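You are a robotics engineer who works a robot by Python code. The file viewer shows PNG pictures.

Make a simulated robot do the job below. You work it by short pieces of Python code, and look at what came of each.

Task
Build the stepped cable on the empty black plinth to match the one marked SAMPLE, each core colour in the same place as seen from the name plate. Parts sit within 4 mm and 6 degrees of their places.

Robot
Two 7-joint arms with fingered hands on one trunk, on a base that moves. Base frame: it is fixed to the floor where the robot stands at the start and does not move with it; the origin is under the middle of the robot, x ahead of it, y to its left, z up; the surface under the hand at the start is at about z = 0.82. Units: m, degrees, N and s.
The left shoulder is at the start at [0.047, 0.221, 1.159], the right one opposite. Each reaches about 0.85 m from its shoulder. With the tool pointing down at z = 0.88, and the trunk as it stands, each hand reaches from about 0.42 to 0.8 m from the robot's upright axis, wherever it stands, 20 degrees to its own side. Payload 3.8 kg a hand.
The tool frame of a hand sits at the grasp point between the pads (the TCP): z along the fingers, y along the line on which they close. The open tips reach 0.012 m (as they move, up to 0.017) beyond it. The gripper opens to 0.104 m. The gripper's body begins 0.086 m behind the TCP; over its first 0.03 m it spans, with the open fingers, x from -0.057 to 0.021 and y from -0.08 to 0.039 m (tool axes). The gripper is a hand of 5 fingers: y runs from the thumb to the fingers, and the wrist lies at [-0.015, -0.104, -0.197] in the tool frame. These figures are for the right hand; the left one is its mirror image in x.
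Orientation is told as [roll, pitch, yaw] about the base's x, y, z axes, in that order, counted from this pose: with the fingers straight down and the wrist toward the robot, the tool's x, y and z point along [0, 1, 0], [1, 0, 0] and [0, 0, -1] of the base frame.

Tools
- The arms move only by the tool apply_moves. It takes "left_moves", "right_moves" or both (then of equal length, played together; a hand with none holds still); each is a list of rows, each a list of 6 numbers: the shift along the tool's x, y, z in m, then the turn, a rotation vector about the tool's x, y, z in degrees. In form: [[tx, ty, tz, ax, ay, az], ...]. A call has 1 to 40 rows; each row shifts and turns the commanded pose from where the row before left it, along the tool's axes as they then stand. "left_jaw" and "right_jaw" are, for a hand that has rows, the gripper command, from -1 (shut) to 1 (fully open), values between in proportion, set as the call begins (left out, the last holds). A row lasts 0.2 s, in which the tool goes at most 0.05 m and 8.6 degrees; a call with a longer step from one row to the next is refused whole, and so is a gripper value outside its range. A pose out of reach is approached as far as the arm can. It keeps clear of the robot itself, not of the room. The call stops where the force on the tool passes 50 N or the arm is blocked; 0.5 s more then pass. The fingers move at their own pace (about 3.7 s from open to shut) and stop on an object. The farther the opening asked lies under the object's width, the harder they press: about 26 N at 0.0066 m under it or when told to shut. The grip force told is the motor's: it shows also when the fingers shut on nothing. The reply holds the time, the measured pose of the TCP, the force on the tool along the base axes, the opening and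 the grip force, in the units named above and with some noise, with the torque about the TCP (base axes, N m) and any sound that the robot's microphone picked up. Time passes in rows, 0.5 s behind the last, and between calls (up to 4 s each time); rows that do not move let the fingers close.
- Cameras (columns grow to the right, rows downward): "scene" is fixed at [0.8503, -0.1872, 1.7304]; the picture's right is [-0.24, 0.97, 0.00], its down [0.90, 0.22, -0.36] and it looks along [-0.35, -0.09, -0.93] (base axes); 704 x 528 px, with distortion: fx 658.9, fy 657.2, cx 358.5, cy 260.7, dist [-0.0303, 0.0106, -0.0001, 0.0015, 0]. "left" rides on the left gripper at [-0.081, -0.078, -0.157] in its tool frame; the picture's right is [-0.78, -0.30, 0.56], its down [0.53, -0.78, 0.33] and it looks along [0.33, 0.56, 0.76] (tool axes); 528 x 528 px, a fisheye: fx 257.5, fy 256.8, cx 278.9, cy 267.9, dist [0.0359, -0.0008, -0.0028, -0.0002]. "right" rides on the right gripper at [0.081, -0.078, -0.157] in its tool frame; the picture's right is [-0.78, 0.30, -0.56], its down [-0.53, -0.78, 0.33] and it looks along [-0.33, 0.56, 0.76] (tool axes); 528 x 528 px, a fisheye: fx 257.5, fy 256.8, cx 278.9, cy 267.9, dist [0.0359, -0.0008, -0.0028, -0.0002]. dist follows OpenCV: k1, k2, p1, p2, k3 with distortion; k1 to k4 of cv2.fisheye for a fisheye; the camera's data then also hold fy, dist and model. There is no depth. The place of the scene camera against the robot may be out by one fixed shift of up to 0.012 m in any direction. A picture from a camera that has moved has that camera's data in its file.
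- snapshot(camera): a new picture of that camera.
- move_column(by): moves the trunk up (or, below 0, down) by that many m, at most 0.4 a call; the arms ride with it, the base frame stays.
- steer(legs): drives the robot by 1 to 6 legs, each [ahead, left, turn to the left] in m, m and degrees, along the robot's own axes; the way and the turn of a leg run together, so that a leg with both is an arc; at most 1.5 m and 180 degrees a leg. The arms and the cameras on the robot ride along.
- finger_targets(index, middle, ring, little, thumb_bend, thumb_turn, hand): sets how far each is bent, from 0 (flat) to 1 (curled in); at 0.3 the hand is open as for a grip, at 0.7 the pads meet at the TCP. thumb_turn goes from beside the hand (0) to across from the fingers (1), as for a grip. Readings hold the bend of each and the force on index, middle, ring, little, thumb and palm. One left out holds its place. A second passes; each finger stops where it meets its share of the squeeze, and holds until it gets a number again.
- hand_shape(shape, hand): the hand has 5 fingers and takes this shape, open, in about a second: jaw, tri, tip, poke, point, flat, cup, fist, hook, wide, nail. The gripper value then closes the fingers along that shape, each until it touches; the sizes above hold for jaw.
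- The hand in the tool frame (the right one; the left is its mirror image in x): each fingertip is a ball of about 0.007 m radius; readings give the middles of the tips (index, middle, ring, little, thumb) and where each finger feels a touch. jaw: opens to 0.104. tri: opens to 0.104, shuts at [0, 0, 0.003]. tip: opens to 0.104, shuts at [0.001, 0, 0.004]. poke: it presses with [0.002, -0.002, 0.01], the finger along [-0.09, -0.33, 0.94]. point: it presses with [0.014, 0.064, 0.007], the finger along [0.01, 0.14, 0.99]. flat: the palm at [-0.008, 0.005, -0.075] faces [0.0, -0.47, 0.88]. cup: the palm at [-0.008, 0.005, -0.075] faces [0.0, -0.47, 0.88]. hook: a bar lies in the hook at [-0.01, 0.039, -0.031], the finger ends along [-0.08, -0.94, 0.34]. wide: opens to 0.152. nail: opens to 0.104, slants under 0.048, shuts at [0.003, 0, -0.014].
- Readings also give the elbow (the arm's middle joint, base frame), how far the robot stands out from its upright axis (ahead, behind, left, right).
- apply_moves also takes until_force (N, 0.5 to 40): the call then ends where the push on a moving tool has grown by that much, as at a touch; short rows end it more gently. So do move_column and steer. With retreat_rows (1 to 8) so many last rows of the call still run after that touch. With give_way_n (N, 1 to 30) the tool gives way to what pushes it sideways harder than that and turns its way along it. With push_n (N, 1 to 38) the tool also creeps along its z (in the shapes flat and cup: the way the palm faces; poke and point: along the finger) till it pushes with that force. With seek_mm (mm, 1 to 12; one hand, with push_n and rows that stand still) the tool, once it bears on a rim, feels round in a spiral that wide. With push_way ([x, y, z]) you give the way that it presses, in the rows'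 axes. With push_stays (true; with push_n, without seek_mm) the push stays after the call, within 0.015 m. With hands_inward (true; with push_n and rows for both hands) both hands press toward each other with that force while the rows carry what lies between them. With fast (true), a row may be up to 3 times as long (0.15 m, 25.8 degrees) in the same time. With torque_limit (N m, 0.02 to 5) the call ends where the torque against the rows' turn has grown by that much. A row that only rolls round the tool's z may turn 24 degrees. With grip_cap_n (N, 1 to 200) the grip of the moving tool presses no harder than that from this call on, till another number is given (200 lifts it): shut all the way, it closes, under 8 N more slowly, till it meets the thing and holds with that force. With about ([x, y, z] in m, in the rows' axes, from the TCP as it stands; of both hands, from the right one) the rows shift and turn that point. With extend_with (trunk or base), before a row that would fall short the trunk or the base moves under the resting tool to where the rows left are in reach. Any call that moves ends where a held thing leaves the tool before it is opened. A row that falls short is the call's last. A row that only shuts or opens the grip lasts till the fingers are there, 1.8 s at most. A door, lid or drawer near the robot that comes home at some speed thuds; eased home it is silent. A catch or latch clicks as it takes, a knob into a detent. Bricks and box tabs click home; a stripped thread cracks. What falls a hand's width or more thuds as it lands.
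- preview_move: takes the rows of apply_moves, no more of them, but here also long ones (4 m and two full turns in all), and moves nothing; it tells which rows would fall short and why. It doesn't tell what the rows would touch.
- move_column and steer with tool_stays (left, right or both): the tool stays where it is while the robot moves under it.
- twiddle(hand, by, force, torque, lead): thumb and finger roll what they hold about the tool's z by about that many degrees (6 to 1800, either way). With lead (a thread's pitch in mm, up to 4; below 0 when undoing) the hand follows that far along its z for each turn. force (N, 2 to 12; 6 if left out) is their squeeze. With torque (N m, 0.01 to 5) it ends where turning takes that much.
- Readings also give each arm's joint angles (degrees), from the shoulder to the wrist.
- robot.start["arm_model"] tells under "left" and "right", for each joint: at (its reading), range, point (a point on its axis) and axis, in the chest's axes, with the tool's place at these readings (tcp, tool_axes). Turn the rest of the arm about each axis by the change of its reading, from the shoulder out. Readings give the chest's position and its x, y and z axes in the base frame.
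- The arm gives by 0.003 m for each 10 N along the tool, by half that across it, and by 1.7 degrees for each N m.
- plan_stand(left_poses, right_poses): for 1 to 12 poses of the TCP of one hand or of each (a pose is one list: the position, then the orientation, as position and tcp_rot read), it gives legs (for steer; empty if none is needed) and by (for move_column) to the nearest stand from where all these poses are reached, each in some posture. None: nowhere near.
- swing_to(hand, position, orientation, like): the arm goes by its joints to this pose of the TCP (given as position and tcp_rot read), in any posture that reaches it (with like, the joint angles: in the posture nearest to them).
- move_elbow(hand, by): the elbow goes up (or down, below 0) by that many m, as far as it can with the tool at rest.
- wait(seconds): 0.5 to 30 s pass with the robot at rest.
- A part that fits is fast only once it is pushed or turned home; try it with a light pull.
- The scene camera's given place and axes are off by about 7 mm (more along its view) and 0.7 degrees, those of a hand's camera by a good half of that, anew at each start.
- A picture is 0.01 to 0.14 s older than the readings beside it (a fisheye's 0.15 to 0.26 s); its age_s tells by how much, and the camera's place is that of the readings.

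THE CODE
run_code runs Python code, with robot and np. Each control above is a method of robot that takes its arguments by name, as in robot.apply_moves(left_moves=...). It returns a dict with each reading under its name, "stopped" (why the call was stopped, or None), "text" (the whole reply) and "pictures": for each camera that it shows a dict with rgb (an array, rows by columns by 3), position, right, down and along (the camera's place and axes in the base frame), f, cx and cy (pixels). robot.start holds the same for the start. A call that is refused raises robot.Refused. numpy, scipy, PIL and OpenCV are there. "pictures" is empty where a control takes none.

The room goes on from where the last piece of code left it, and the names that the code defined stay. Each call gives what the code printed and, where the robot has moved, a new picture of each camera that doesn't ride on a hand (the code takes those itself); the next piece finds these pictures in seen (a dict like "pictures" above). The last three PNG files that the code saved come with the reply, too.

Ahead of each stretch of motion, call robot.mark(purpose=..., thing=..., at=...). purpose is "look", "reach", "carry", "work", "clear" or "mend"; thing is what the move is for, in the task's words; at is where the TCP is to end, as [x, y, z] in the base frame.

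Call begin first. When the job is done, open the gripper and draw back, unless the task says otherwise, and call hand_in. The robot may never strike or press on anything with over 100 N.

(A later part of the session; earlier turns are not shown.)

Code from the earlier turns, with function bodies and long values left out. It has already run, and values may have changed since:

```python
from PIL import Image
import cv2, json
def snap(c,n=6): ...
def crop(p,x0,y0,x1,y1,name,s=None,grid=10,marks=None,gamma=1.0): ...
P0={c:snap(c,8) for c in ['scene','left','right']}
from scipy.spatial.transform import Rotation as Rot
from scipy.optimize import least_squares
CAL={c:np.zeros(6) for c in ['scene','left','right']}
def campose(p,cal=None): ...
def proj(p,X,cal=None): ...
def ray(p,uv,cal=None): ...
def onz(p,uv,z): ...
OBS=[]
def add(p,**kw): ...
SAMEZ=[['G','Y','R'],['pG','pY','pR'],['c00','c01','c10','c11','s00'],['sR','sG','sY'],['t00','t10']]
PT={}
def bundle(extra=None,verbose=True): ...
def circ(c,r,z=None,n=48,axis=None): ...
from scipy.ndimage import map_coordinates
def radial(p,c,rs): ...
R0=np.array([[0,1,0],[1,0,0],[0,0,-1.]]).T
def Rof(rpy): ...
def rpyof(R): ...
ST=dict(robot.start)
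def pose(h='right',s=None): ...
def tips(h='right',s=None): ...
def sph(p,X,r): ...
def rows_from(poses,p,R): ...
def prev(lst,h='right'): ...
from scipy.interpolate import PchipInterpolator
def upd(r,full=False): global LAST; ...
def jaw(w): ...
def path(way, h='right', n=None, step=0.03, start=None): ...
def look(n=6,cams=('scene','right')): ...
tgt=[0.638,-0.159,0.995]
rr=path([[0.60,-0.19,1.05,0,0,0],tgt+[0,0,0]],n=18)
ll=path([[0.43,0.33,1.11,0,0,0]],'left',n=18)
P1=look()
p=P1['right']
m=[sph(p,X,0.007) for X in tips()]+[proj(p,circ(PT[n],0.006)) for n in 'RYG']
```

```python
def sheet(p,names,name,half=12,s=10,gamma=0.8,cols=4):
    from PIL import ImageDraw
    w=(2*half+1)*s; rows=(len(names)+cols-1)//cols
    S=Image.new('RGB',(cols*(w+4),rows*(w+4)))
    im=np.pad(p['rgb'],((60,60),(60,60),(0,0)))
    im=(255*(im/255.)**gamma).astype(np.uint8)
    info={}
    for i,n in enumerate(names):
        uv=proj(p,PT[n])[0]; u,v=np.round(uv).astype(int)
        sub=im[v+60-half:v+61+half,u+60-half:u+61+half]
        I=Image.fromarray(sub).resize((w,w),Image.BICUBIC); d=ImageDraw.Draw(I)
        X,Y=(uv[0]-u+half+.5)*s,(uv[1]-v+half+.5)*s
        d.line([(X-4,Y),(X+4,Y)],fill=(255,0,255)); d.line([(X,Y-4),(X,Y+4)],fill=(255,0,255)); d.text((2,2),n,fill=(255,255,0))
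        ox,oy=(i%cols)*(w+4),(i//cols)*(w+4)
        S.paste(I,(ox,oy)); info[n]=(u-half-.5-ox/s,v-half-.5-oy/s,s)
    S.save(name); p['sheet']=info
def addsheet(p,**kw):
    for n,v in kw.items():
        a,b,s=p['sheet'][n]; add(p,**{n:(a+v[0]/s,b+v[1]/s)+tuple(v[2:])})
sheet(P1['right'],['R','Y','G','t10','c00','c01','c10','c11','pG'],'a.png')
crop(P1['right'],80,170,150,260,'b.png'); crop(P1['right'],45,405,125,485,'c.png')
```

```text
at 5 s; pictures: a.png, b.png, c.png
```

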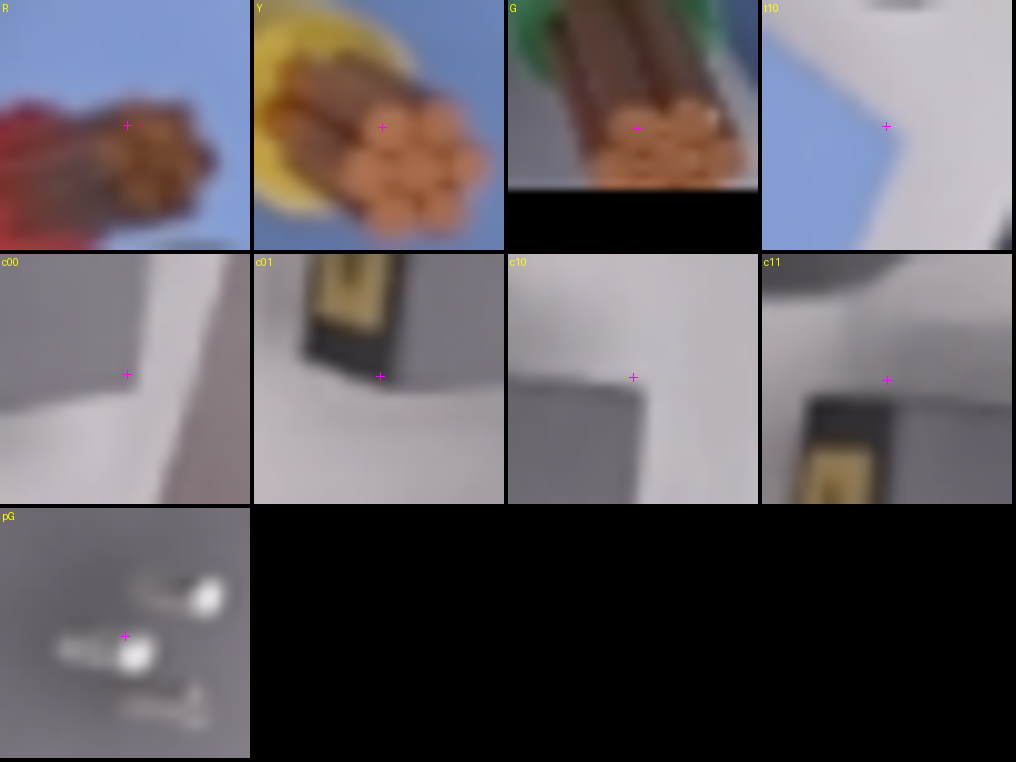

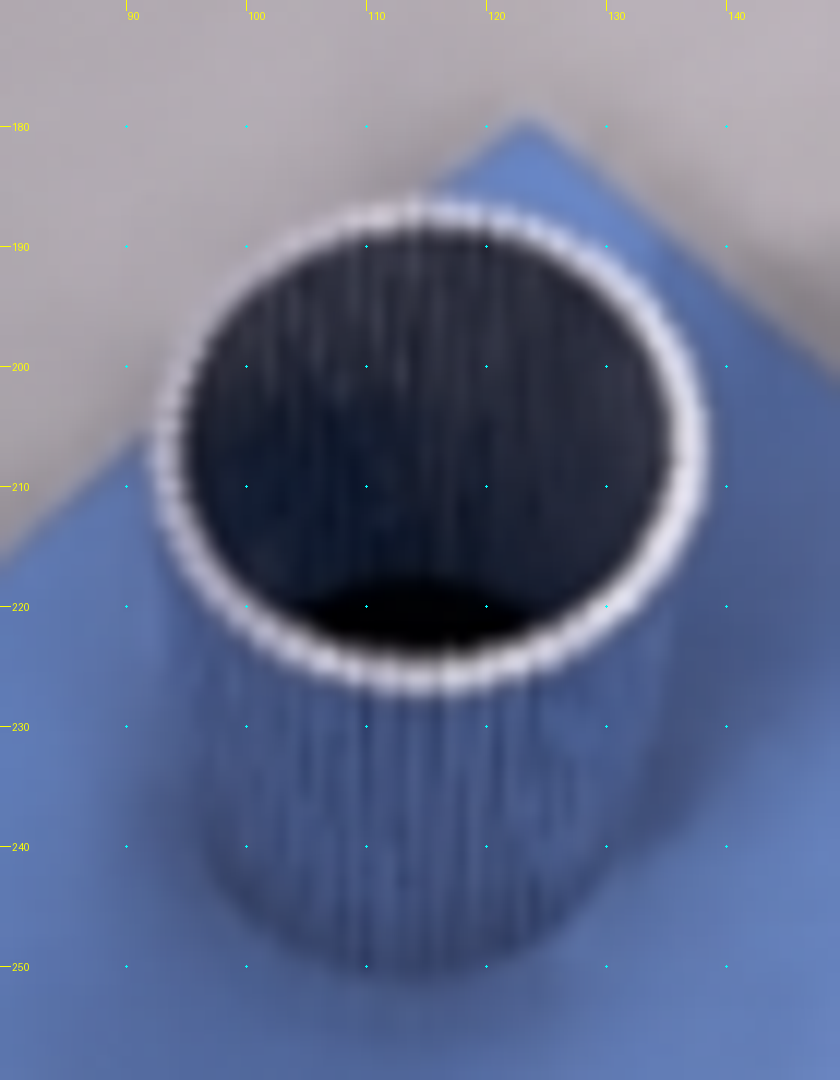

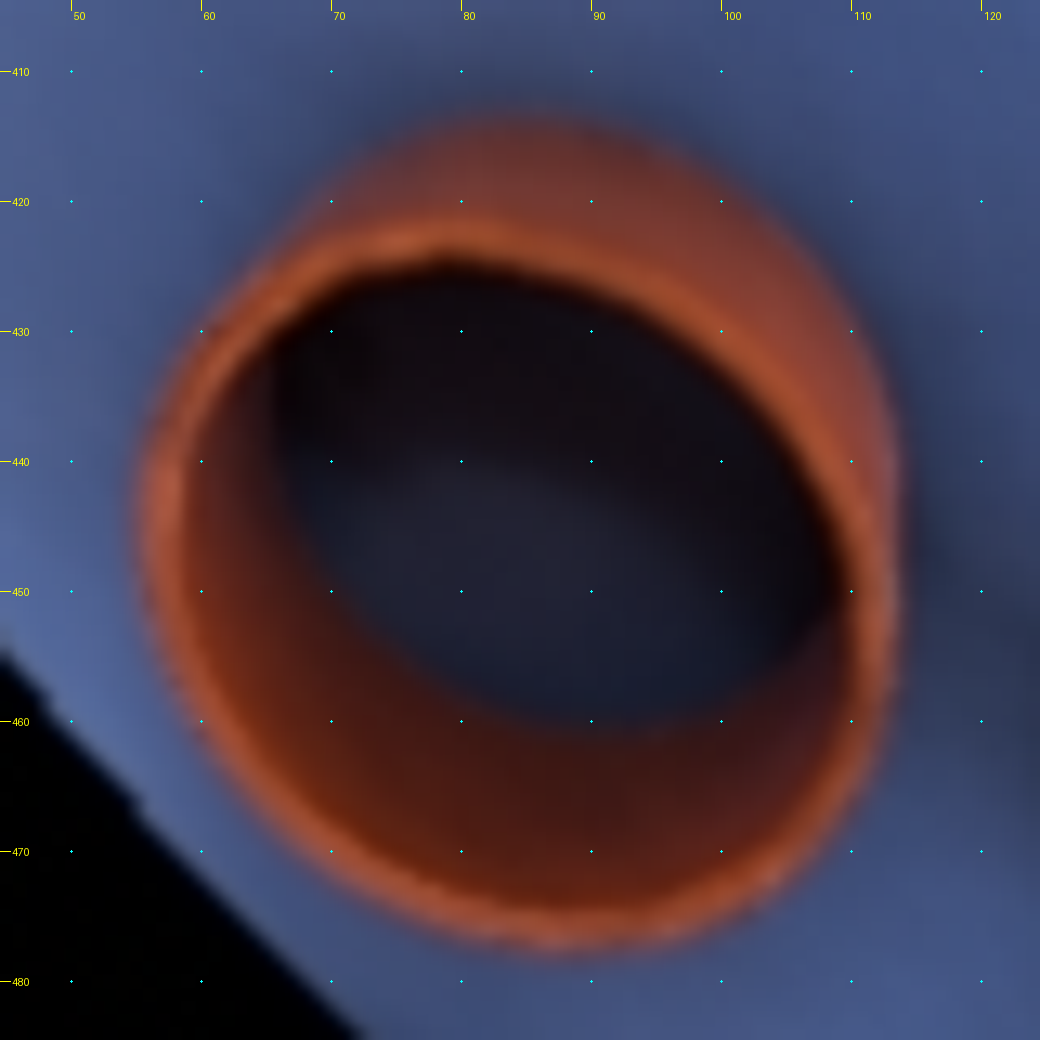

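```python
p=P1['right']
p['sheet']['pY']=p['sheet']['pG']
addsheet(p,R=(157,159),Y=(416,170),t10=(906,141,.6),c00=(138,389),c01=(390,389),c10=(646,389),c11=(893,398),pG=(136,654),pY=(208,596))
add(p,A=(115.3,206.5),O=(84.3,450.3,.6),t11=(123.4,178.8,.6))
add(P0['scene'],t11=(547.9,503.6,.7))
SAMEZ[-1].append('t11')
T=tips()
FIX=[(p,T[0],np.array([277.3,284.0]),0.7),(p,T[1],np.array([293.0,294.6]),0.7),(p,T[4],np.array([265.7,346.0]),0.7)]
def bundle(verbose=True):
    names=sorted({o[1] for o in OBS}); cams=['scene','left','right']
    ps=[]
    for o in OBS:
        if o[1] not in PT: PT[o[1]]=onz(o[0],o[2],0.85)
        if o[0]['cam']!='scene' and not any(o[0] is q for q in ps): ps.append(o[0])
    N=18+3*len(names)
    x0=np.concatenate([CAL[c] for c in cams]+[PT[n] for n in names]+[np.zeros(6*len(ps))])
    def un(x): return {c:x[6*i:6*i+6] for i,c in enumerate(cams)},{n:x[18+3*i:21+3*i] for i,n in enumerate(names)},{id(q):x[N+6*i:N+6*i+6] for i,q in enumerate(ps)}
    groups={}
    for o in OBS: groups.setdefault(id(o[0]),[]).append(o)
    order=[o for g in groups.values() for o in g]
    def f(x):
        cal,pt,pp=un(x); r=[]
        for g in groups.values():
            p=g[0][0]
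            r+=list(((proj(p,np.array([pt[o[1]] for o in g]),cal[p['cam']]+pp.get(id(p),0))-np.array([o[2] for o in g]))/np.array([o[3] for o in g])[:,None]).ravel())
        for p,X,uv,s in FIX: r+=list((proj(p,X,cal[p['cam']])[0]-uv)/s)
        for c in cams:
            sp,sa=(0.007,0.5) if c=='scene' else (0.0025,0.3)
            r+=list(cal[c][:3]/sp)+list(cal[c][3:]/np.radians(sa))
        for v in pp.values(): r+=list(v[:3]/0.0004)+list(v[3:]/np.radians(0.06))
        for g in SAMEZ:
            z=np.array([pt[n][2] for n in g]); r+=list((z-z.mean())/0.0002)
        return np.array(r)
    s=least_squares(f,x0,x_scale=0.001)
    cal,pt,pp=un(s.x); CAL.update(cal); PT.update(pt)
    sd=np.sqrt(np.diag(np.linalg.inv(s.jac.T@s.jac))); sc,sp,_=un(sd)
    if verbose:
        print('cost',2*s.cost,len(s.fun)-len(x0))
        for c in cams: print(c,cal[c][:3]*1000,np.degrees(cal[c][3:]),sc[c][:3]*1000)
        for v in pp.values(): print('  pic',(v[:3]*1000).round(2),np.degrees(v[3:]).round(2))
        for n in names: print(n,pt[n],(sp[n]*1000).round(1))
        for i,o in enumerate(order):
            if np.abs(s.fun[2*i:2*i+2]).max()>2: print('resid',o[0]['cam'],o[1],s.fun[2*i:2*i+2]*o[3])
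bundle()
```

```text
cost 34.25927355090625 79
scene [5.333  6.468  1.0766] [ 0.3475  0.4417 -0.7574] [2.8793 2.9371 1.9382]
left [ 4.4416 -2.5698 -2.7174] [0.0586 0.1282 0.2497] [1.3962 1.2694 1.3892]
right [-2.0187 -0.8908 -2.7271] [-0.2458  0.2107  0.0291] [0.6103 0.6006 1.4729]
  pic [-0.   -0.03 -0.06] [-0.    0.01  0.02]
  pic [ 0.11 -0.07 -0.07] [0.   0.01 0.01]
  pic [-0.09 -0.05  0.02] [-0.   -0.   -0.02]
A [0.6932 0.0179 0.8935] [1.2 1.  1.9]
G [ 0.4565 -0.1432  0.9657] [0.9 0.9 1.5]
O [ 0.4582 -0.0777  0.8688] [1. 1. 2.]
R [ 0.635  -0.1633  0.9657] [0.9 0.9 1.5]
W [ 0.381  -0.182   0.9163] [1.  1.1 2. ]
Y [ 0.5457 -0.1531  0.9657] [0.8 0.8 1.5]
c00 [ 0.5523 -0.4778  0.8421] [1.2 1.3 1.7]
c01 [ 0.53   -0.3716  0.8421] [1.1 1.2 1.7]
c10 [ 0.658  -0.4557  0.8421] [1.2 1.3 1.7]
c11 [ 0.6361 -0.3499  0.8421] [1.1 1.1 1.7]
pG [ 0.5915 -0.4033  0.8579] [1.1 1.2 1.7]
pR [ 0.5856 -0.421   0.8578] [1.2 1.2 1.7]
pY [ 0.604  -0.417   0.8579] [1.1 1.2 1.7]
s00 [ 0.3625 -0.44    0.8421] [1.2 1.3 1.7]
sG [ 0.4126 -0.3725  0.9805] [0.9 1.  1.5]
sR [ 0.4037 -0.389   0.9805] [0.9 1.  1.5]
sY [ 0.4222 -0.3879  0.9805] [0.9 1.  1.5]
t00 [ 0.337  -0.23    0.8268] [1.3 1.3 2.1]
t10 [ 0.7326 -0.2742  0.8268] [1.5 1.3 2.1]
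t11 [0.7714 0.0618 0.8269] [1.6 1.4 2.1]
at 5 s; pictures: none, as the robot has not moved
```

```python
def go(way,n=None,step=0.03,hold=0,**kw):
    rows=path(way,n=n,step=step)+[[0]*6]*hold
    return upd(robot.apply_moves(right_moves=rows,**kw))
g=PT['R']+[-0.0011,0.0003,-0.0055]
robot.mark(purpose='reach',thing='red core',at=g.tolist())
go([list(g)+[0,0,0]],n=6,right_jaw=jaw(0.026))
P2=look(cams=['right']); p=P2['right']
m=[sph(p,X,0.007) for X in tips()[[0,1,4]]]+[proj(p,circ(PT['R'],0.006)),proj(p,circ(PT['R'],0.009,PT['R'][2]-0.022))]
crop(p,200,260,330,370,'b.png',marks=m,gamma=.8)
```

```text
stopped: None
clock: 6.6
right_position: [0.6335, -0.1634, 0.9595]
right_tcp_rot: [0.0, 0.2, 0.0]
right_contact_force: [0.5, -0.3, 0.5]
right_ft_torque: [-0.02, 0.01, 0.02]
right_gripper_width: 0.0251
right_grip_force: 0.1
right_bend: [0.6, 0.6, 0.95, 0.96, 0.61, 1.0]
right_finger forces: [0.1, 0.0, 0.1, 0.0, 0.0, 0.0]
right_fingertips: [[0.0089, 0.0194, 0.0037], [-0.0091, 0.0199, 0.0042], [-0.025, -0.0072, -0.0549], [-0.0361, -0.0082, -0.062], [0.0004, -0.0201, 0.0035]]
right_joint angles: [-54.9, 145.6, 50.8, 89.1, 80.3, -45.8, 61.4]
right_elbow: [0.2835, -0.3644, 1.2601]
right joints allow a turn about the tool's z of: [20.0, -60.0]
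robot x, y, heading: [-0.0023, -0.0015, -0.0]
chest position: [0.0062, 0.0003, 1.1633]
at 7 s; pictures: scene, b.png
```

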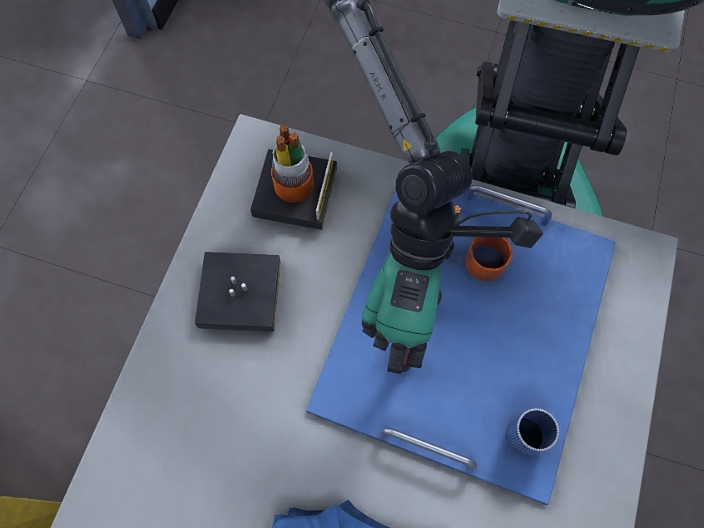

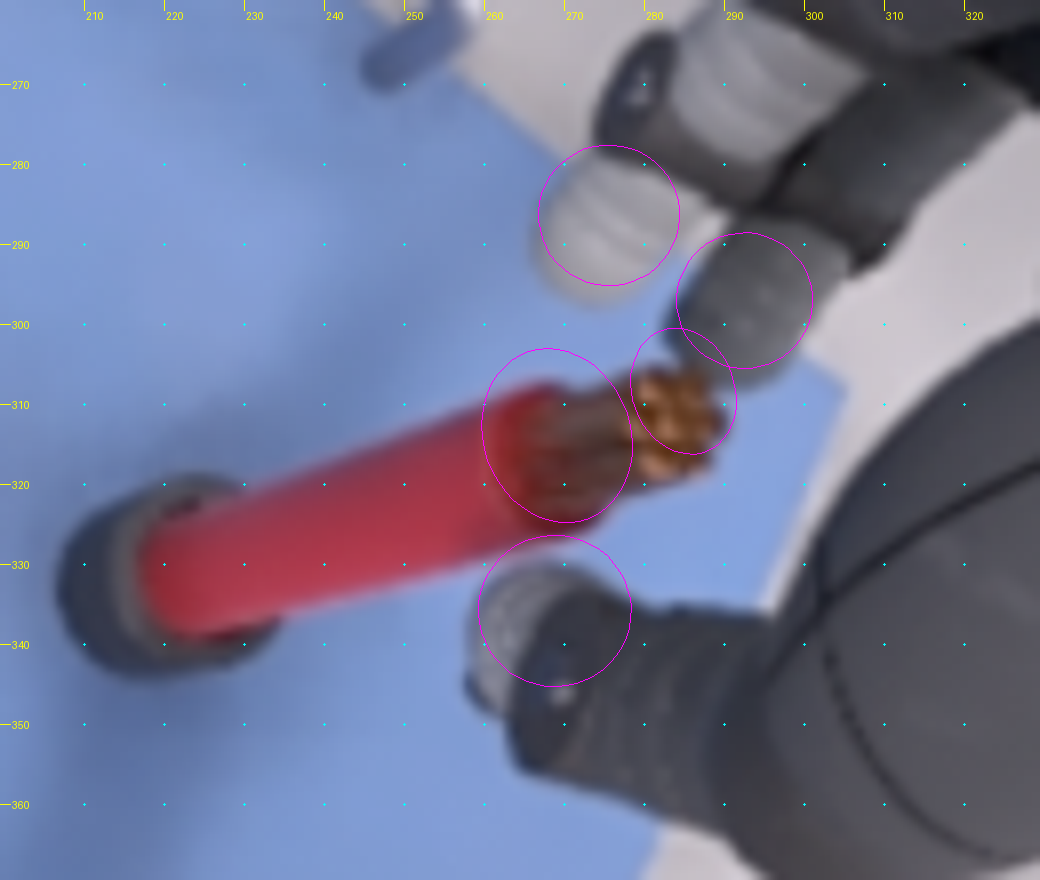

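```python
for P in (P0,P1,P2):
    p=P['right']; print({k:v for k,v in p.items() if k not in('rgb','sheet','dist')})
print(CAL)
print(proj(P1['right'],PT['R']),[o[2] for o in OBS if o[0] is P1['right'] and o[1]=='R'])
for p,X,uv,s in FIX: print(proj(p,X),uv)
def gray(p): return cv2.cvtColor(p['rgb'],cv2.COLOR_RGB2GRAY).astype(np.float32)
for P in (P1,P2):
    print(cv2.phaseCorrelate(gray(P0['right'])[290:420,380:480],gray(P['right'])[290:420,380:480],cv2.createHanningWindow((100,130),cv2.CV_32F)))
q=robot.snapshot(camera='right'); print(q['text'],q['taken'],{k:v for k,v in q['pictures']['right'].items() if k!='rgb'})
crop(P1['right'],240,210,460,430,'a.png'); crop(P2['right'],240,210,460,430,'b.png')
```

```text
{'position': array([ 0.3264, -0.3096,  1.2558]), 'right': array([ 0.2956, -0.7763,  0.5568]), 'down': array([-0.7767, -0.5347, -0.3329]), 'along': array([ 0.5561, -0.334 , -0.761 ]), 'f': 257.5, 'cx': 278.9, 'cy': 267.9, 'fy': 256.8, 'model': 'fisheye', 'age_s': 0.191, 'cam': 'right'}
{'position': array([ 0.5611, -0.077 ,  1.1532]), 'right': array([ 0.2946, -0.7765,  0.557 ]), 'down': array([-0.7776, -0.5336, -0.3325]), 'along': array([ 0.5553, -0.3352, -0.7611]), 'f': 257.5, 'cx': 278.9, 'cy': 267.9, 'fy': 256.8, 'model': 'fisheye', 'age_s': 0.199, 'cam': 'right'}
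{'position': array([ 0.554 , -0.0823,  1.1161]), 'right': array([ 0.2953, -0.777 ,  0.556 ]), 'down': array([-0.7783, -0.5332, -0.3316]), 'along': array([ 0.554 , -0.3348, -0.7621]), 'f': 257.5, 'cx': 278.9, 'cy': 267.9, 'fy': 256.8, 'model': 'fisheye', 'age_s': 0.18, 'cam': 'right'}
{'scene': array([ 0.0053,  0.0065,  0.0011,  0.0061,  0.0077, -0.0132]), 'left': array([ 0.0044, -0.0026, -0.0027,  0.001 ,  0.0022,  0.0044]), 'right': array([-0.002 , -0.0009, -0.0027, -0.0043,  0.0037,  0.0005])}
[[261.9858 327.4564]] [array([262.2, 327.4])]
[[277.5596 283.9529]] [277.3 284. ]
[[293.3298 294.6713]] [293.  294.6]
[[265.2735 346.1026]] [265.7 346. ]
((0.07230514297290114, 0.5686312286954376), 0.776131453902633)
((0.009153183734191828, 0.6171076718358819), 0.7670172563482214)
taken  {'position': array([ 0.554 , -0.0823,  1.1161]), 'right': array([ 0.2953, -0.777 ,  0.556 ]), 'down': array([-0.7783, -0.5332, -0.3316]), 'along': array([ 0.554 , -0.3348, -0.7621]), 'f': 257.5, 'cx': 278.9, 'cy': 267.9, 'fy': 256.8, 'dist': array([ 0.0359, -0.0008, -0.0028, -0.0002]), 'model': 'fisheye', 'age_s': 0.18}
at 7 s; pictures: a.png, b.png
```

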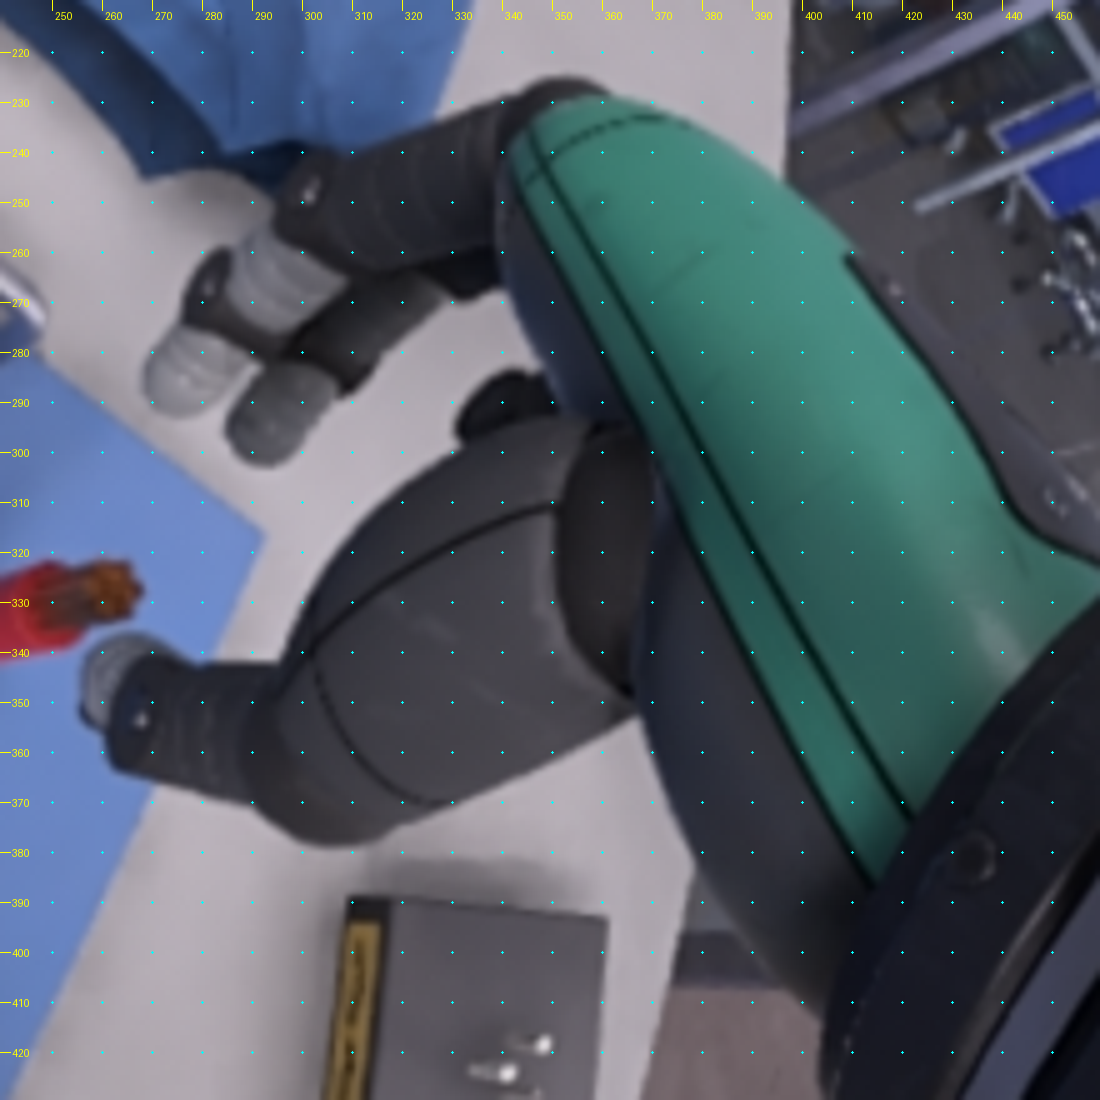

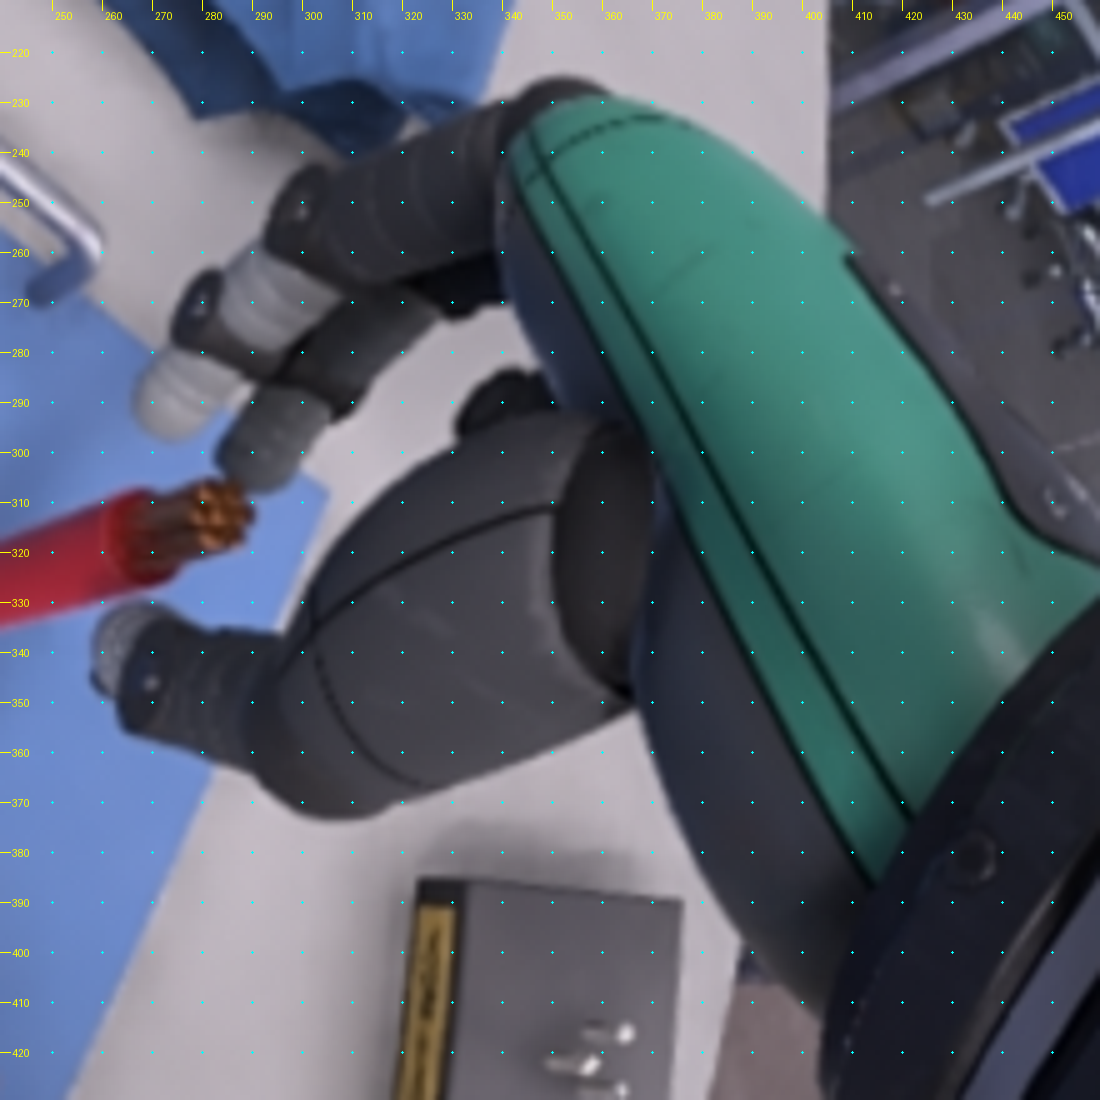

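```python
def camrel(p):
    t,R=pose(); return R.T@(p['position']-t)
r=upd(robot.apply_moves(right_moves=[[0]*6]*2,right_jaw=-1,grip_cap_n=12))
print(r['pictures'].keys())
P3=look(n=2,cams=['right']); p=P3['right']; print(camrel(p))
m=[sph(p,X,0.007) for X in tips()[[0,1,4]]]+[proj(p,circ(PT['R'],0.006)),proj(p,circ(PT['R'],0.009,PT['R'][2]-0.022)),proj(p,circ(PT['R'],0.009,0.846))]
crop(p,200,260,330,370,'b.png',marks=m,gamma=.8)
```

```text
stopped: None
clock: 8.7
right_position: [0.634, -0.1633, 0.9598]
right_tcp_rot: [0.0, 0.1, 0.0]
right_contact_force: [-0.1, -0.1, -0.6]
right_mean force: [-0.09, 0.11, 0.21]
right_ft_torque: [0.02, -0.04, 0.0]
right_gripper_width: 0.003
right_grip_force: 9.7
right_bend: [0.68, 0.7, 0.99, 1.0, 0.68, 1.0]
right_finger forces: [5.4, 2.8, 0.0, 0.0, 7.8, 0.0]
right_fingertips: [[0.0093, 0.0081, 0.0041], [-0.0088, 0.0066, 0.0032], [-0.0251, -0.0076, -0.0621], [-0.0359, -0.0075, -0.0682], [-0.0017, -0.0102, 0.0027]]
right_touch: [[0.0064, 0.005, 0.0039], [-0.0041, 0.004, 0.0032], -, -, [0.0008, -0.0037, 0.0026]]
right_joint angles: [-54.9, 145.6, 50.8, 89.0, 80.3, -45.8, 61.3]
right_elbow: [0.2835, -0.3644, 1.2601]
right joints allow a turn about the tool's z of: [20.0, -60.0]
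robot x, y, heading: [-0.0023, -0.0015, -0.0]
chest position: [0.0062, 0.0003, 1.1633]
dict_keys([])
[ 0.0811 -0.08   -0.1564]
at 9 s; pictures: scene, b.png
```

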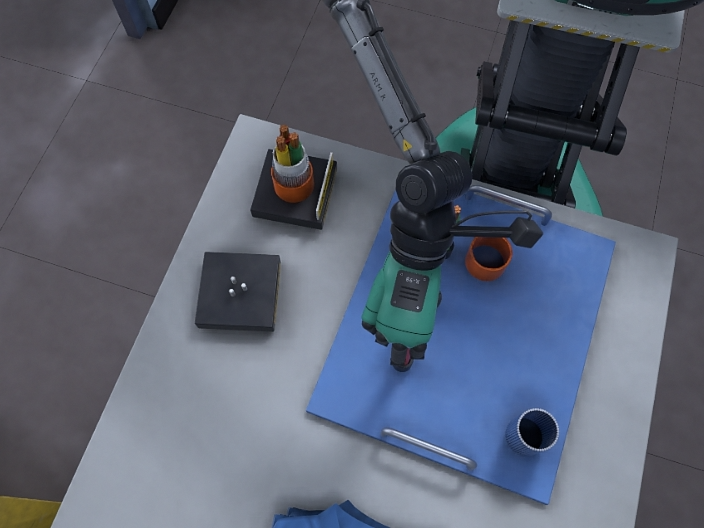

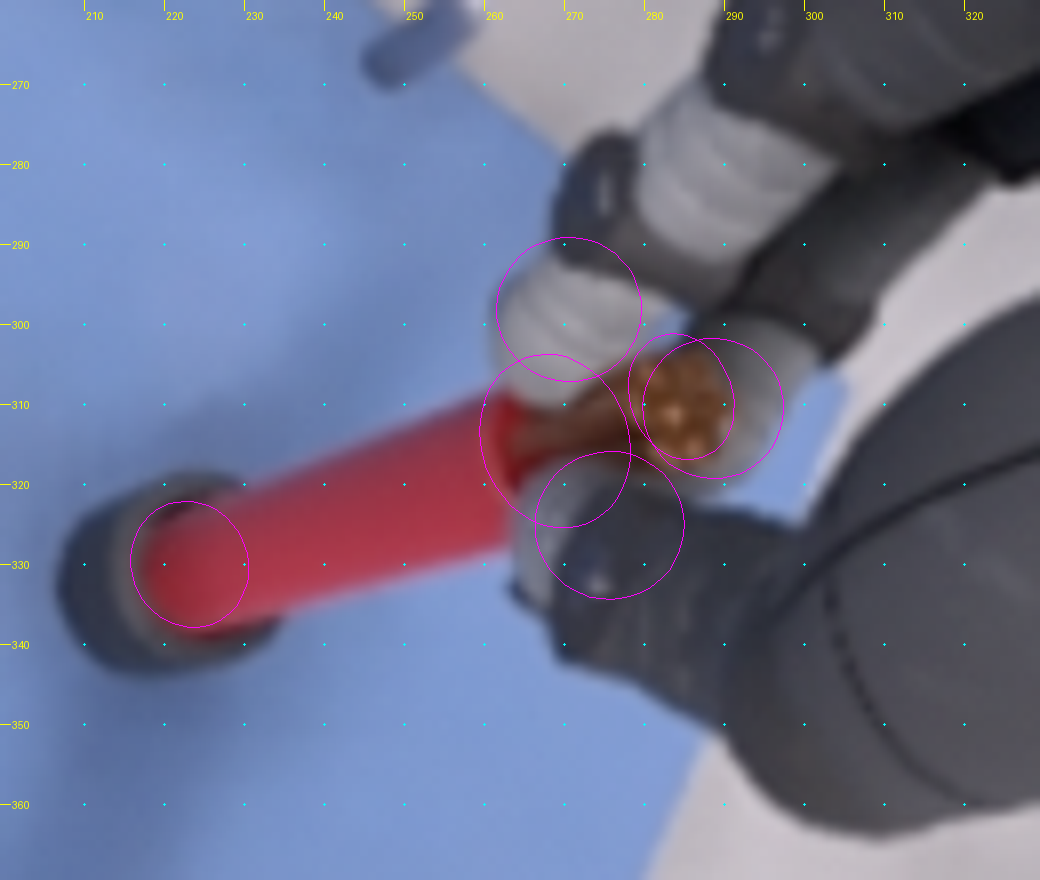

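```python
print({k:v for k,v in P3['right'].items() if k in('position','along')})
sheet(P2['right'],['R','Y','t11','t10','c00','c01','c10','c11','pG'],'a.png')
```

```text
{'position': array([ 0.5543, -0.0822,  1.1163]), 'along': array([ 0.5549, -0.3346, -0.7615])}
at 9 s; pictures: a.png
```

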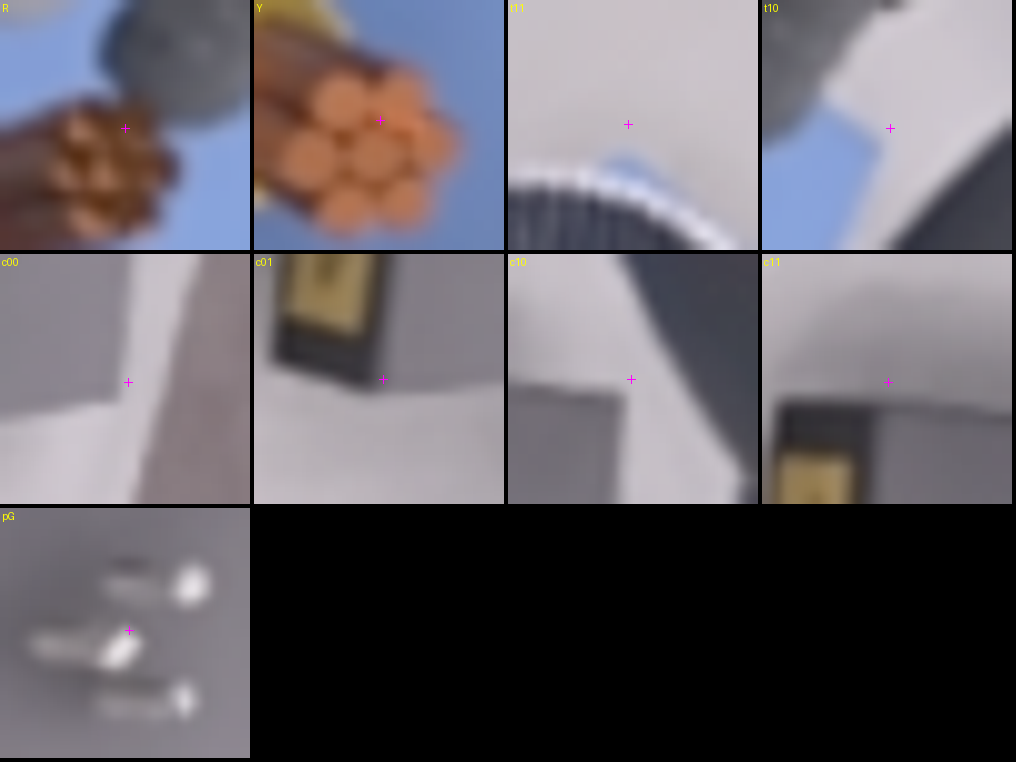

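```python
p=P2['right']; p['sheet']['pY']=p['sheet']['pG']
n0=len(OBS)
addsheet(p,R=(113,168),Y=(372,152),t11=(627,152,.7),t10=(883,148,.6),c00=(120,401),c01=(373,394),c10=(625,396),c11=(876,402),pG=(121,649),pY=(191,583))
def pnp(p,obs):
    def f(x): return np.r_[np.concatenate([(proj(p,PT[o[1]],CAL[p['cam']]+x)[0]-o[2])/o[3] for o in obs]),x[:3]/0.003,x[3:]/np.radians(0.4)]
    s=least_squares(f,np.zeros(6),x_scale=0.001); t,R=campose(p)
    print('shift mm (base)',R@s.x[:3]*1000,'rot deg (base)',R@np.degrees(s.x[3:]),'cost',2*s.cost)
    return s.x
pnp(p,OBS[n0:]); OBS2=OBS[n0:]; del OBS[n0:]
```

```text
shift mm (base) [1.8145 1.1392 2.0851] rot deg (base) [ 0.0127 -0.0972  0.0743] cost 4.488621059717535
at 9 s; pictures: none, as the robot has not moved
```

```python
_t,_R=np.array([0.6389,-0.1587,0.996]),Rof([0,0.1,0])
MNT={'position':np.array([0.0815,-0.0781,-0.157])}
for k in ['right','down','along']: MNT[k]=_R.T@np.mean([P[ 'right'][k] for P in (P0,P1,P3)],0)
def setcam(p,t,rpy):
    R=Rof(rpy); p.setdefault('given',p['position'].copy())
    p['position']=np.array(t)+R@MNT['position']
    for k in ['right','down','along']: p[k]=R@MNT[k]
    p['tcp']=np.array(t,float); p['Rt']=R
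setcam(P0['right'],[0.4044,-0.3911,1.0986],[0,0.1,0]); setcam(P1['right'],_t,[0,0.1,0]); setcam(P2['right'],[0.6337,-0.1634,0.9596],[0,0.15,0]); setcam(P3['right'],[0.634,-0.1633,0.9598],[0,0.1,0])
def look(n=4,cams=('scene','right')):
    P={}
    for c in cams:
        P[c]=snap(c,n); P[c]['cam']=c
        if c=='right':
            setcam(P[c],ST['right_position'],ST['right_tcp_rot']); print('given-derived mm',(P[c]['given']-P[c]['position'])*1000)
    return P
OBS+=OBS2
bundle()
h=[PT['pR'][0]-0.001,PT['pR'][1],0.9598+(PT['pR'][2]-PT['t10'][2])+0.008]
robot.mark(purpose='carry',thing='red core',at=[h[0],h[1],0.975])
go([[0.634,-0.1633,0.99,0,0,0],[0.628,-0.20,1.02,0,0,0],[h[0]+0.004,h[1]+0.025,1.02,0,0,0],h+[0,0,0]],n=20,hold=2)
P4=look()
def coremarks(p,b,ax=np.array([0,0,1.])):
    return [proj(p,circ(b,RC,axis=ax)),proj(p,circ(b+ax*0.117,RC,axis=ax)),proj(p,circ(b+ax*0.139,0.0055,axis=ax))]
RC=0.0087
def pinmarks(p): return [proj(p,PT[n]) for n in ['pR','pG','pY','c00','c01','c10','c11']]
b=pose()[0]+[0.001,0,-0.133]
p=P4['right']; crop(p,160,270,310,400,'a.png',marks=coremarks(p,b)+pinmarks(p),gamma=.8)
p=P4['scene']; crop(p,185,225,290,335,'b.png',marks=coremarks(p,b)+pinmarks(p),gamma=.7)
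```

```text
cost 40.0065717116959 99
scene [5.6053 6.2112 1.3125] [ 0.3326  0.4152 -0.7476] [2.8412 2.8718 1.8153]
left [ 4.659  -2.6717 -2.548 ] [0.0384 0.1418 0.2618] [1.3817 1.246  1.3769]
right [-2.0676 -0.9981 -2.9144] [-0.2506  0.214   0.0041] [0.5753 0.5849 1.4723]
  pic [-0.02  0.04 -0.03] [-0.01  0.    0.  ]
  pic [ 0.12 -0.07 -0.07] [0.   0.01 0.01]
  pic [-0.12  0.09  0.22] [-0.02 -0.   -0.  ]
  pic [ 0.04 -0.2  -0.23] [ 0.02  0.   -0.  ]
A [0.6931 0.0178 0.8932] [1.1 1.  1.8]
G [ 0.4564 -0.1433  0.9655] [0.8 0.9 1.4]
O [ 0.4582 -0.0779  0.8686] [0.9 0.9 2. ]
R [ 0.6348 -0.1634  0.9655] [0.9 0.8 1.4]
W [ 0.381  -0.1821  0.9161] [1.  1.  1.9]
Y [ 0.5456 -0.1533  0.9655] [0.8 0.8 1.4]
c00 [ 0.552  -0.4781  0.8417] [1.1 1.3 1.6]
c01 [ 0.53   -0.3718  0.8417] [1.  1.1 1.6]
c10 [ 0.6579 -0.4561  0.8417] [1.1 1.3 1.6]
c11 [ 0.636  -0.3501  0.8416] [1.  1.1 1.6]
pG [ 0.5914 -0.4036  0.8576] [1.  1.1 1.6]
pR [ 0.5855 -0.4212  0.8576] [1.1 1.2 1.6]
pY [ 0.604  -0.4172  0.8576] [1.  1.2 1.6]
s00 [ 0.3623 -0.4402  0.8417] [1.1 1.3 1.6]
sG [ 0.4125 -0.3726  0.9803] [0.9 1.  1.5]
sR [ 0.4036 -0.3891  0.9803] [0.9 1.  1.5]
sY [ 0.4221 -0.388   0.9803] [0.9 1.  1.5]
t00 [ 0.3368 -0.23    0.8261] [1.3 1.3 1.9]
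t10 [ 0.7326 -0.2745  0.8262] [1.3 1.3 1.9]
t11 [0.7713 0.0615 0.8262] [1.4 1.3 1.9]
stopped: None
clock: 13.4
right_position: [0.5848, -0.4209, 0.9993]
right_tcp_rot: [0.0, 0.1, 0.0]
right_contact_force: [-0.2, -0.5, -1.5]
right_mean force: [-0.09, -0.04, -1.35]
right_ft_torque: [-0.01, -0.01, -0.01]
right_gripper_width: 0.0017
right_grip_force: 11.3
right_bend: [0.67, 0.71, 1.0, 1.0, 0.69, 1.0]
right_finger forces: [11.4, 6.0, 0.1, 0.1, 9.5, 0.0]
right_fingertips: [[0.009, 0.0086, 0.005], [-0.0088, 0.0054, 0.0022], [-0.0248, -0.005, -0.0647], [-0.0373, -0.0062, -0.0699], [-0.0009, -0.0089, 0.0014]]
right_touch: [[0.0058, 0.0059, 0.0041], [-0.0036, 0.0038, 0.0043], -, -, [0.0012, -0.0044, 0.0024]]
right_joint angles: [-43.7, 110.5, 47.2, 89.0, 91.8, -49.1, 18.6]
right_elbow: [0.1581, -0.4867, 1.2234]
right joints allow a turn about the tool's z of: [120.0, -80.0]
robot x, y, heading: [-0.0023, -0.0015, -0.0]
chest position: [0.0061, 0.0001, 1.1638]
given-derived mm [-0.7741  1.1    -0.4361]
at 13 s; pictures: scene, a.png, b.png
```

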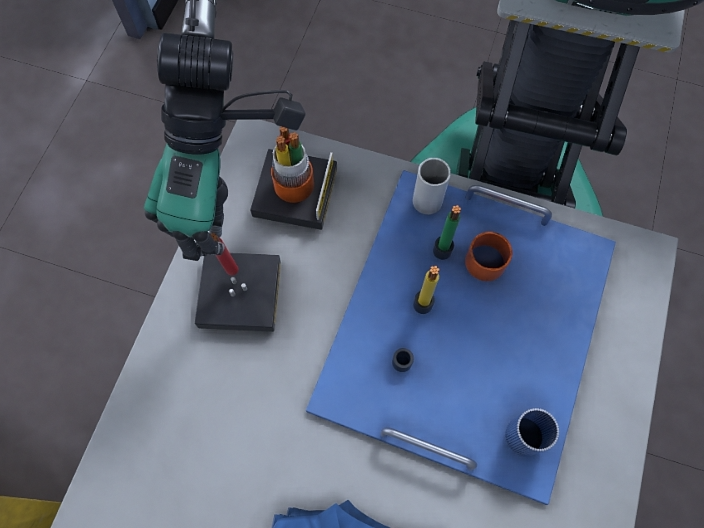

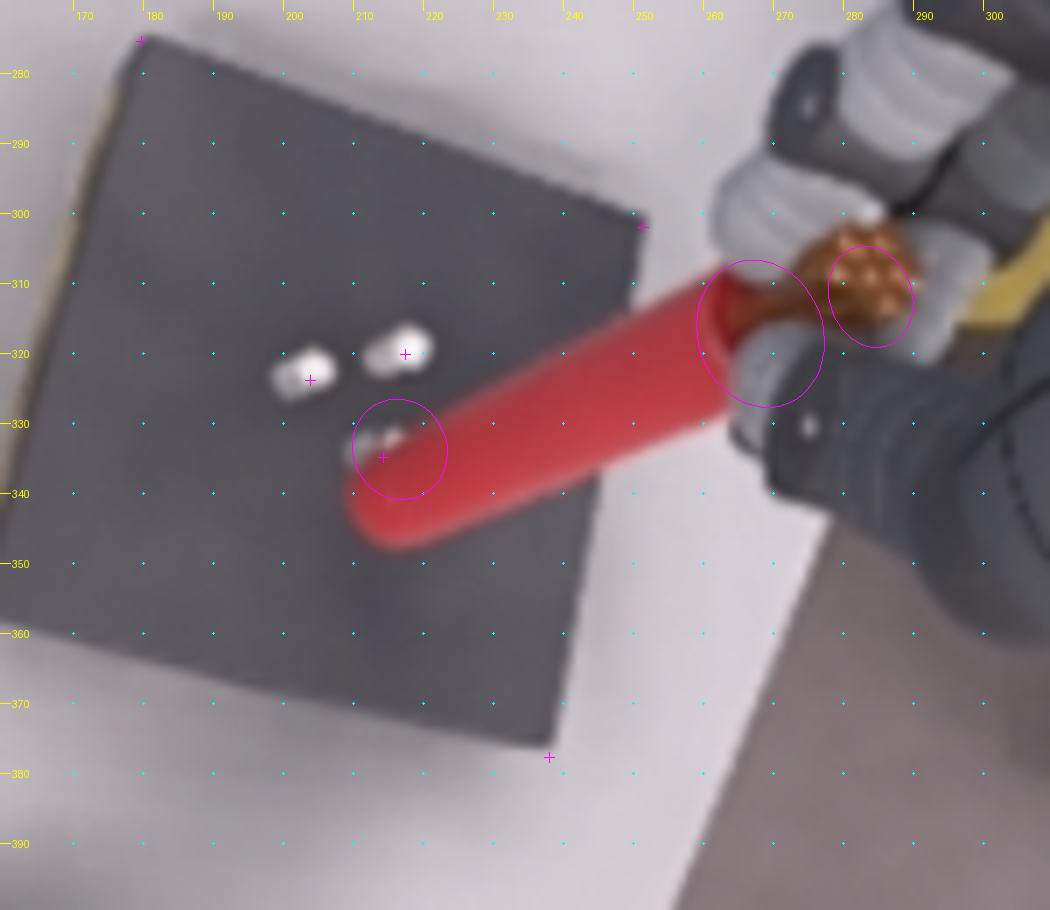

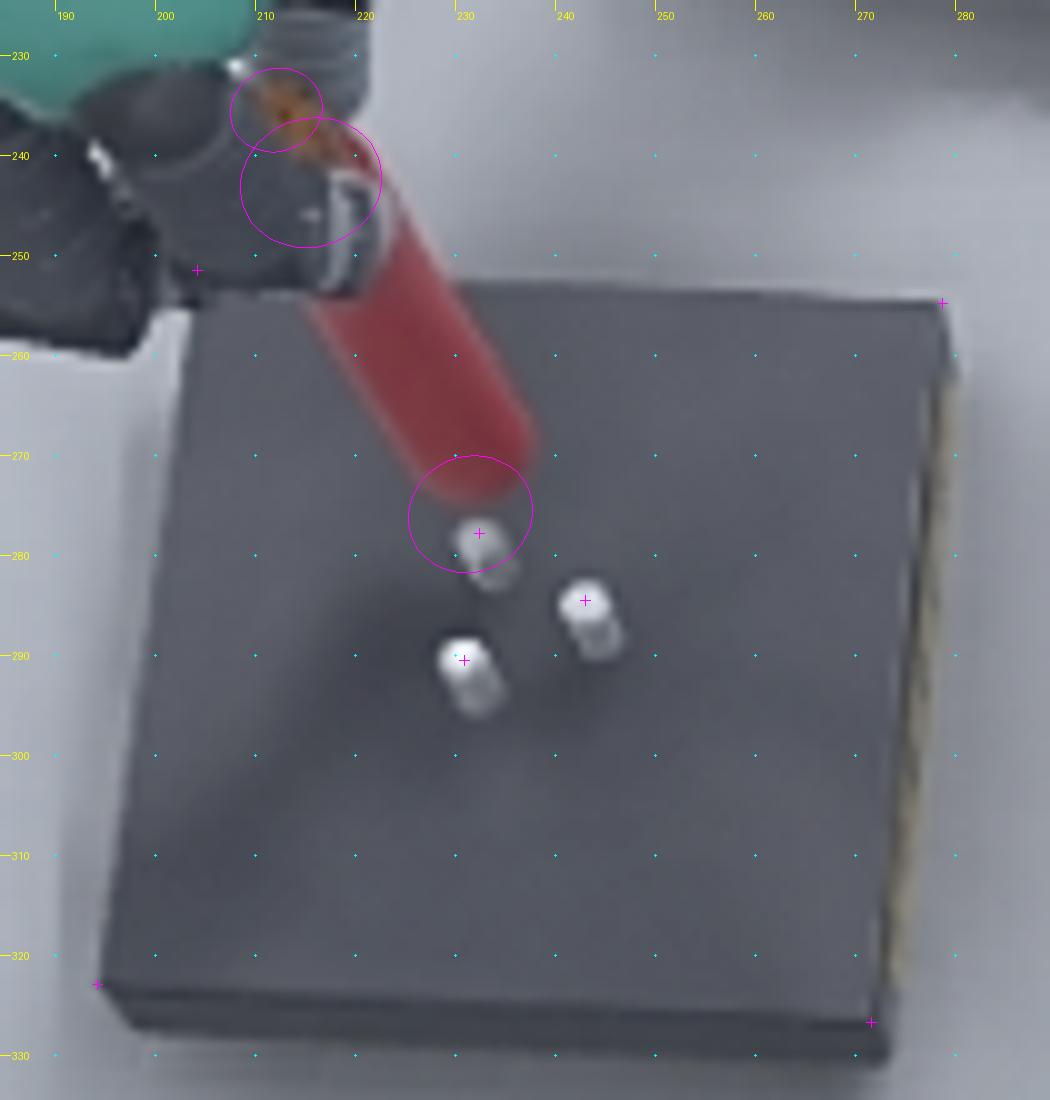

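```python
from scipy.ndimage import gaussian_filter1d
def edges(p,X,T,w,minc=6):
    uv=proj(p,X); t=proj(p,X+T*1e-4)-uv; t/=np.linalg.norm(t,axis=1)[:,None]
    nrm=np.c_[t[:,1],-t[:,0]]
    s=np.arange(-w-1,w+1.01,0.1)
    Q=uv[:,None,:]+nrm[:,None,:]*s[None,:,None]
    if 'spl' not in p:
        from scipy.ndimage import spline_filter
        p['spl']=[spline_filter(p['rgb'][:,:,k].astype(float),3) for k in range(3)]
    V=np.stack([map_coordinates(p['spl'][k],[Q[...,1],Q[...,0]],order=3,prefilter=False) for k in range(3)],-1)
    G=np.linalg.norm(gaussian_filter1d(V,5,axis=1,order=1),axis=2)*10
    G[:,:10]=0; G[:,-10:]=0
    i=G.argmax(1); g=G.max(1); ok=(g>minc)&(i>10)&(i<len(s)-11)
    return uv+nrm*s[i][:,None],nrm,ok
def fit(model,x0,prior,ws=(4,2.5,1.5),minc=6):
    # model(x) -> list of (pic, cal, X, T, bias)
    x=np.array(x0,float); x0=x.copy(); prior=np.array(prior,float)
    for w in ws:
        E=[]
        for p,cal,X,T,bias in model(x):
            old=p.get('d'); p['d']=cal
            E.append(edges(p,X,T,w,minc)); p['d']=old
        def f(x):
            r=[]
            for (p,cal,X,T,bias),(e,n,ok) in zip(model(x),E):
                r.append((((proj(p,X,CAL[p['cam']]+cal)-e)*n).sum(1)+bias)[ok]/0.3)
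            return np.concatenate(r+[(x-x0)/prior])
        s=least_squares(f,x,x_scale=prior,loss='soft_l1'); x=s.x
    sd=np.sqrt(np.diag(np.linalg.inv(s.jac.T@s.jac)))
    mk={}
    for (p,cal,X,T,b),(e,n,ok) in zip(model(x),E): mk.setdefault(p['cam'],[]).extend(list(e[ok]))
    print('fit n',len(s.fun),'med abs px',np.median(np.abs(s.fun))*0.3)
    return x,sd,mk
def campose(p,cal=None):
    if cal is None: cal=CAL[p['cam']]+(p['d'] if p.get('d') is not None else 0)
    R=np.array([p['right'],p['down'],p['along']]).T
    U,_,Vt=np.linalg.svd(R); R=U@Vt
    return p['position']+R@cal[:3], R@Rot.from_rotvec(cal[3:]).as_matrix()
def D(p): return p['d'] if p.get('d') is not None else np.zeros(6)
def cylparts(p,b,ax,r,hl,hr,arc=(-80,80),n=14):
    # silhouette: left side over heights hl, right side over hr, near arc of foot; tangents run so that the normal points one way round
    c=campose(p)[0]; v=c-b; v=v-ax*(v@ax); d=np.linalg.norm(v); e1=v/d; e2=np.cross(ax,e1)
    a0=np.arccos(min(r/d,1)); X=[];T=[]
    for sg,hh in ((-1,hl),(1,hr)):
        if hh is None: continue
        for h in np.linspace(hh[0],hh[1],n):
            X.append(b+ax*h+r*(np.cos(a0)*e1+sg*np.sin(a0)*e2)); T.append(sg*ax)
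    if arc is not None:
        for a in np.radians(np.linspace(arc[0],arc[1],n)):
            X.append(b+r*(np.cos(a)*e1+np.sin(a)*e2)); T.append(-np.sin(a)*e1+np.cos(a)*e2)
    return np.array(X),np.array(T)
def axof(a,b): v=np.array([a,b,1.]); return v/np.linalg.norm(v)
sheet(P4['right'],['pG','pY','c00','c01','c10','c11','sG','sY','sR','Y','t10'],'a.png')
```

```text
at 13 s; pictures: a.png
```

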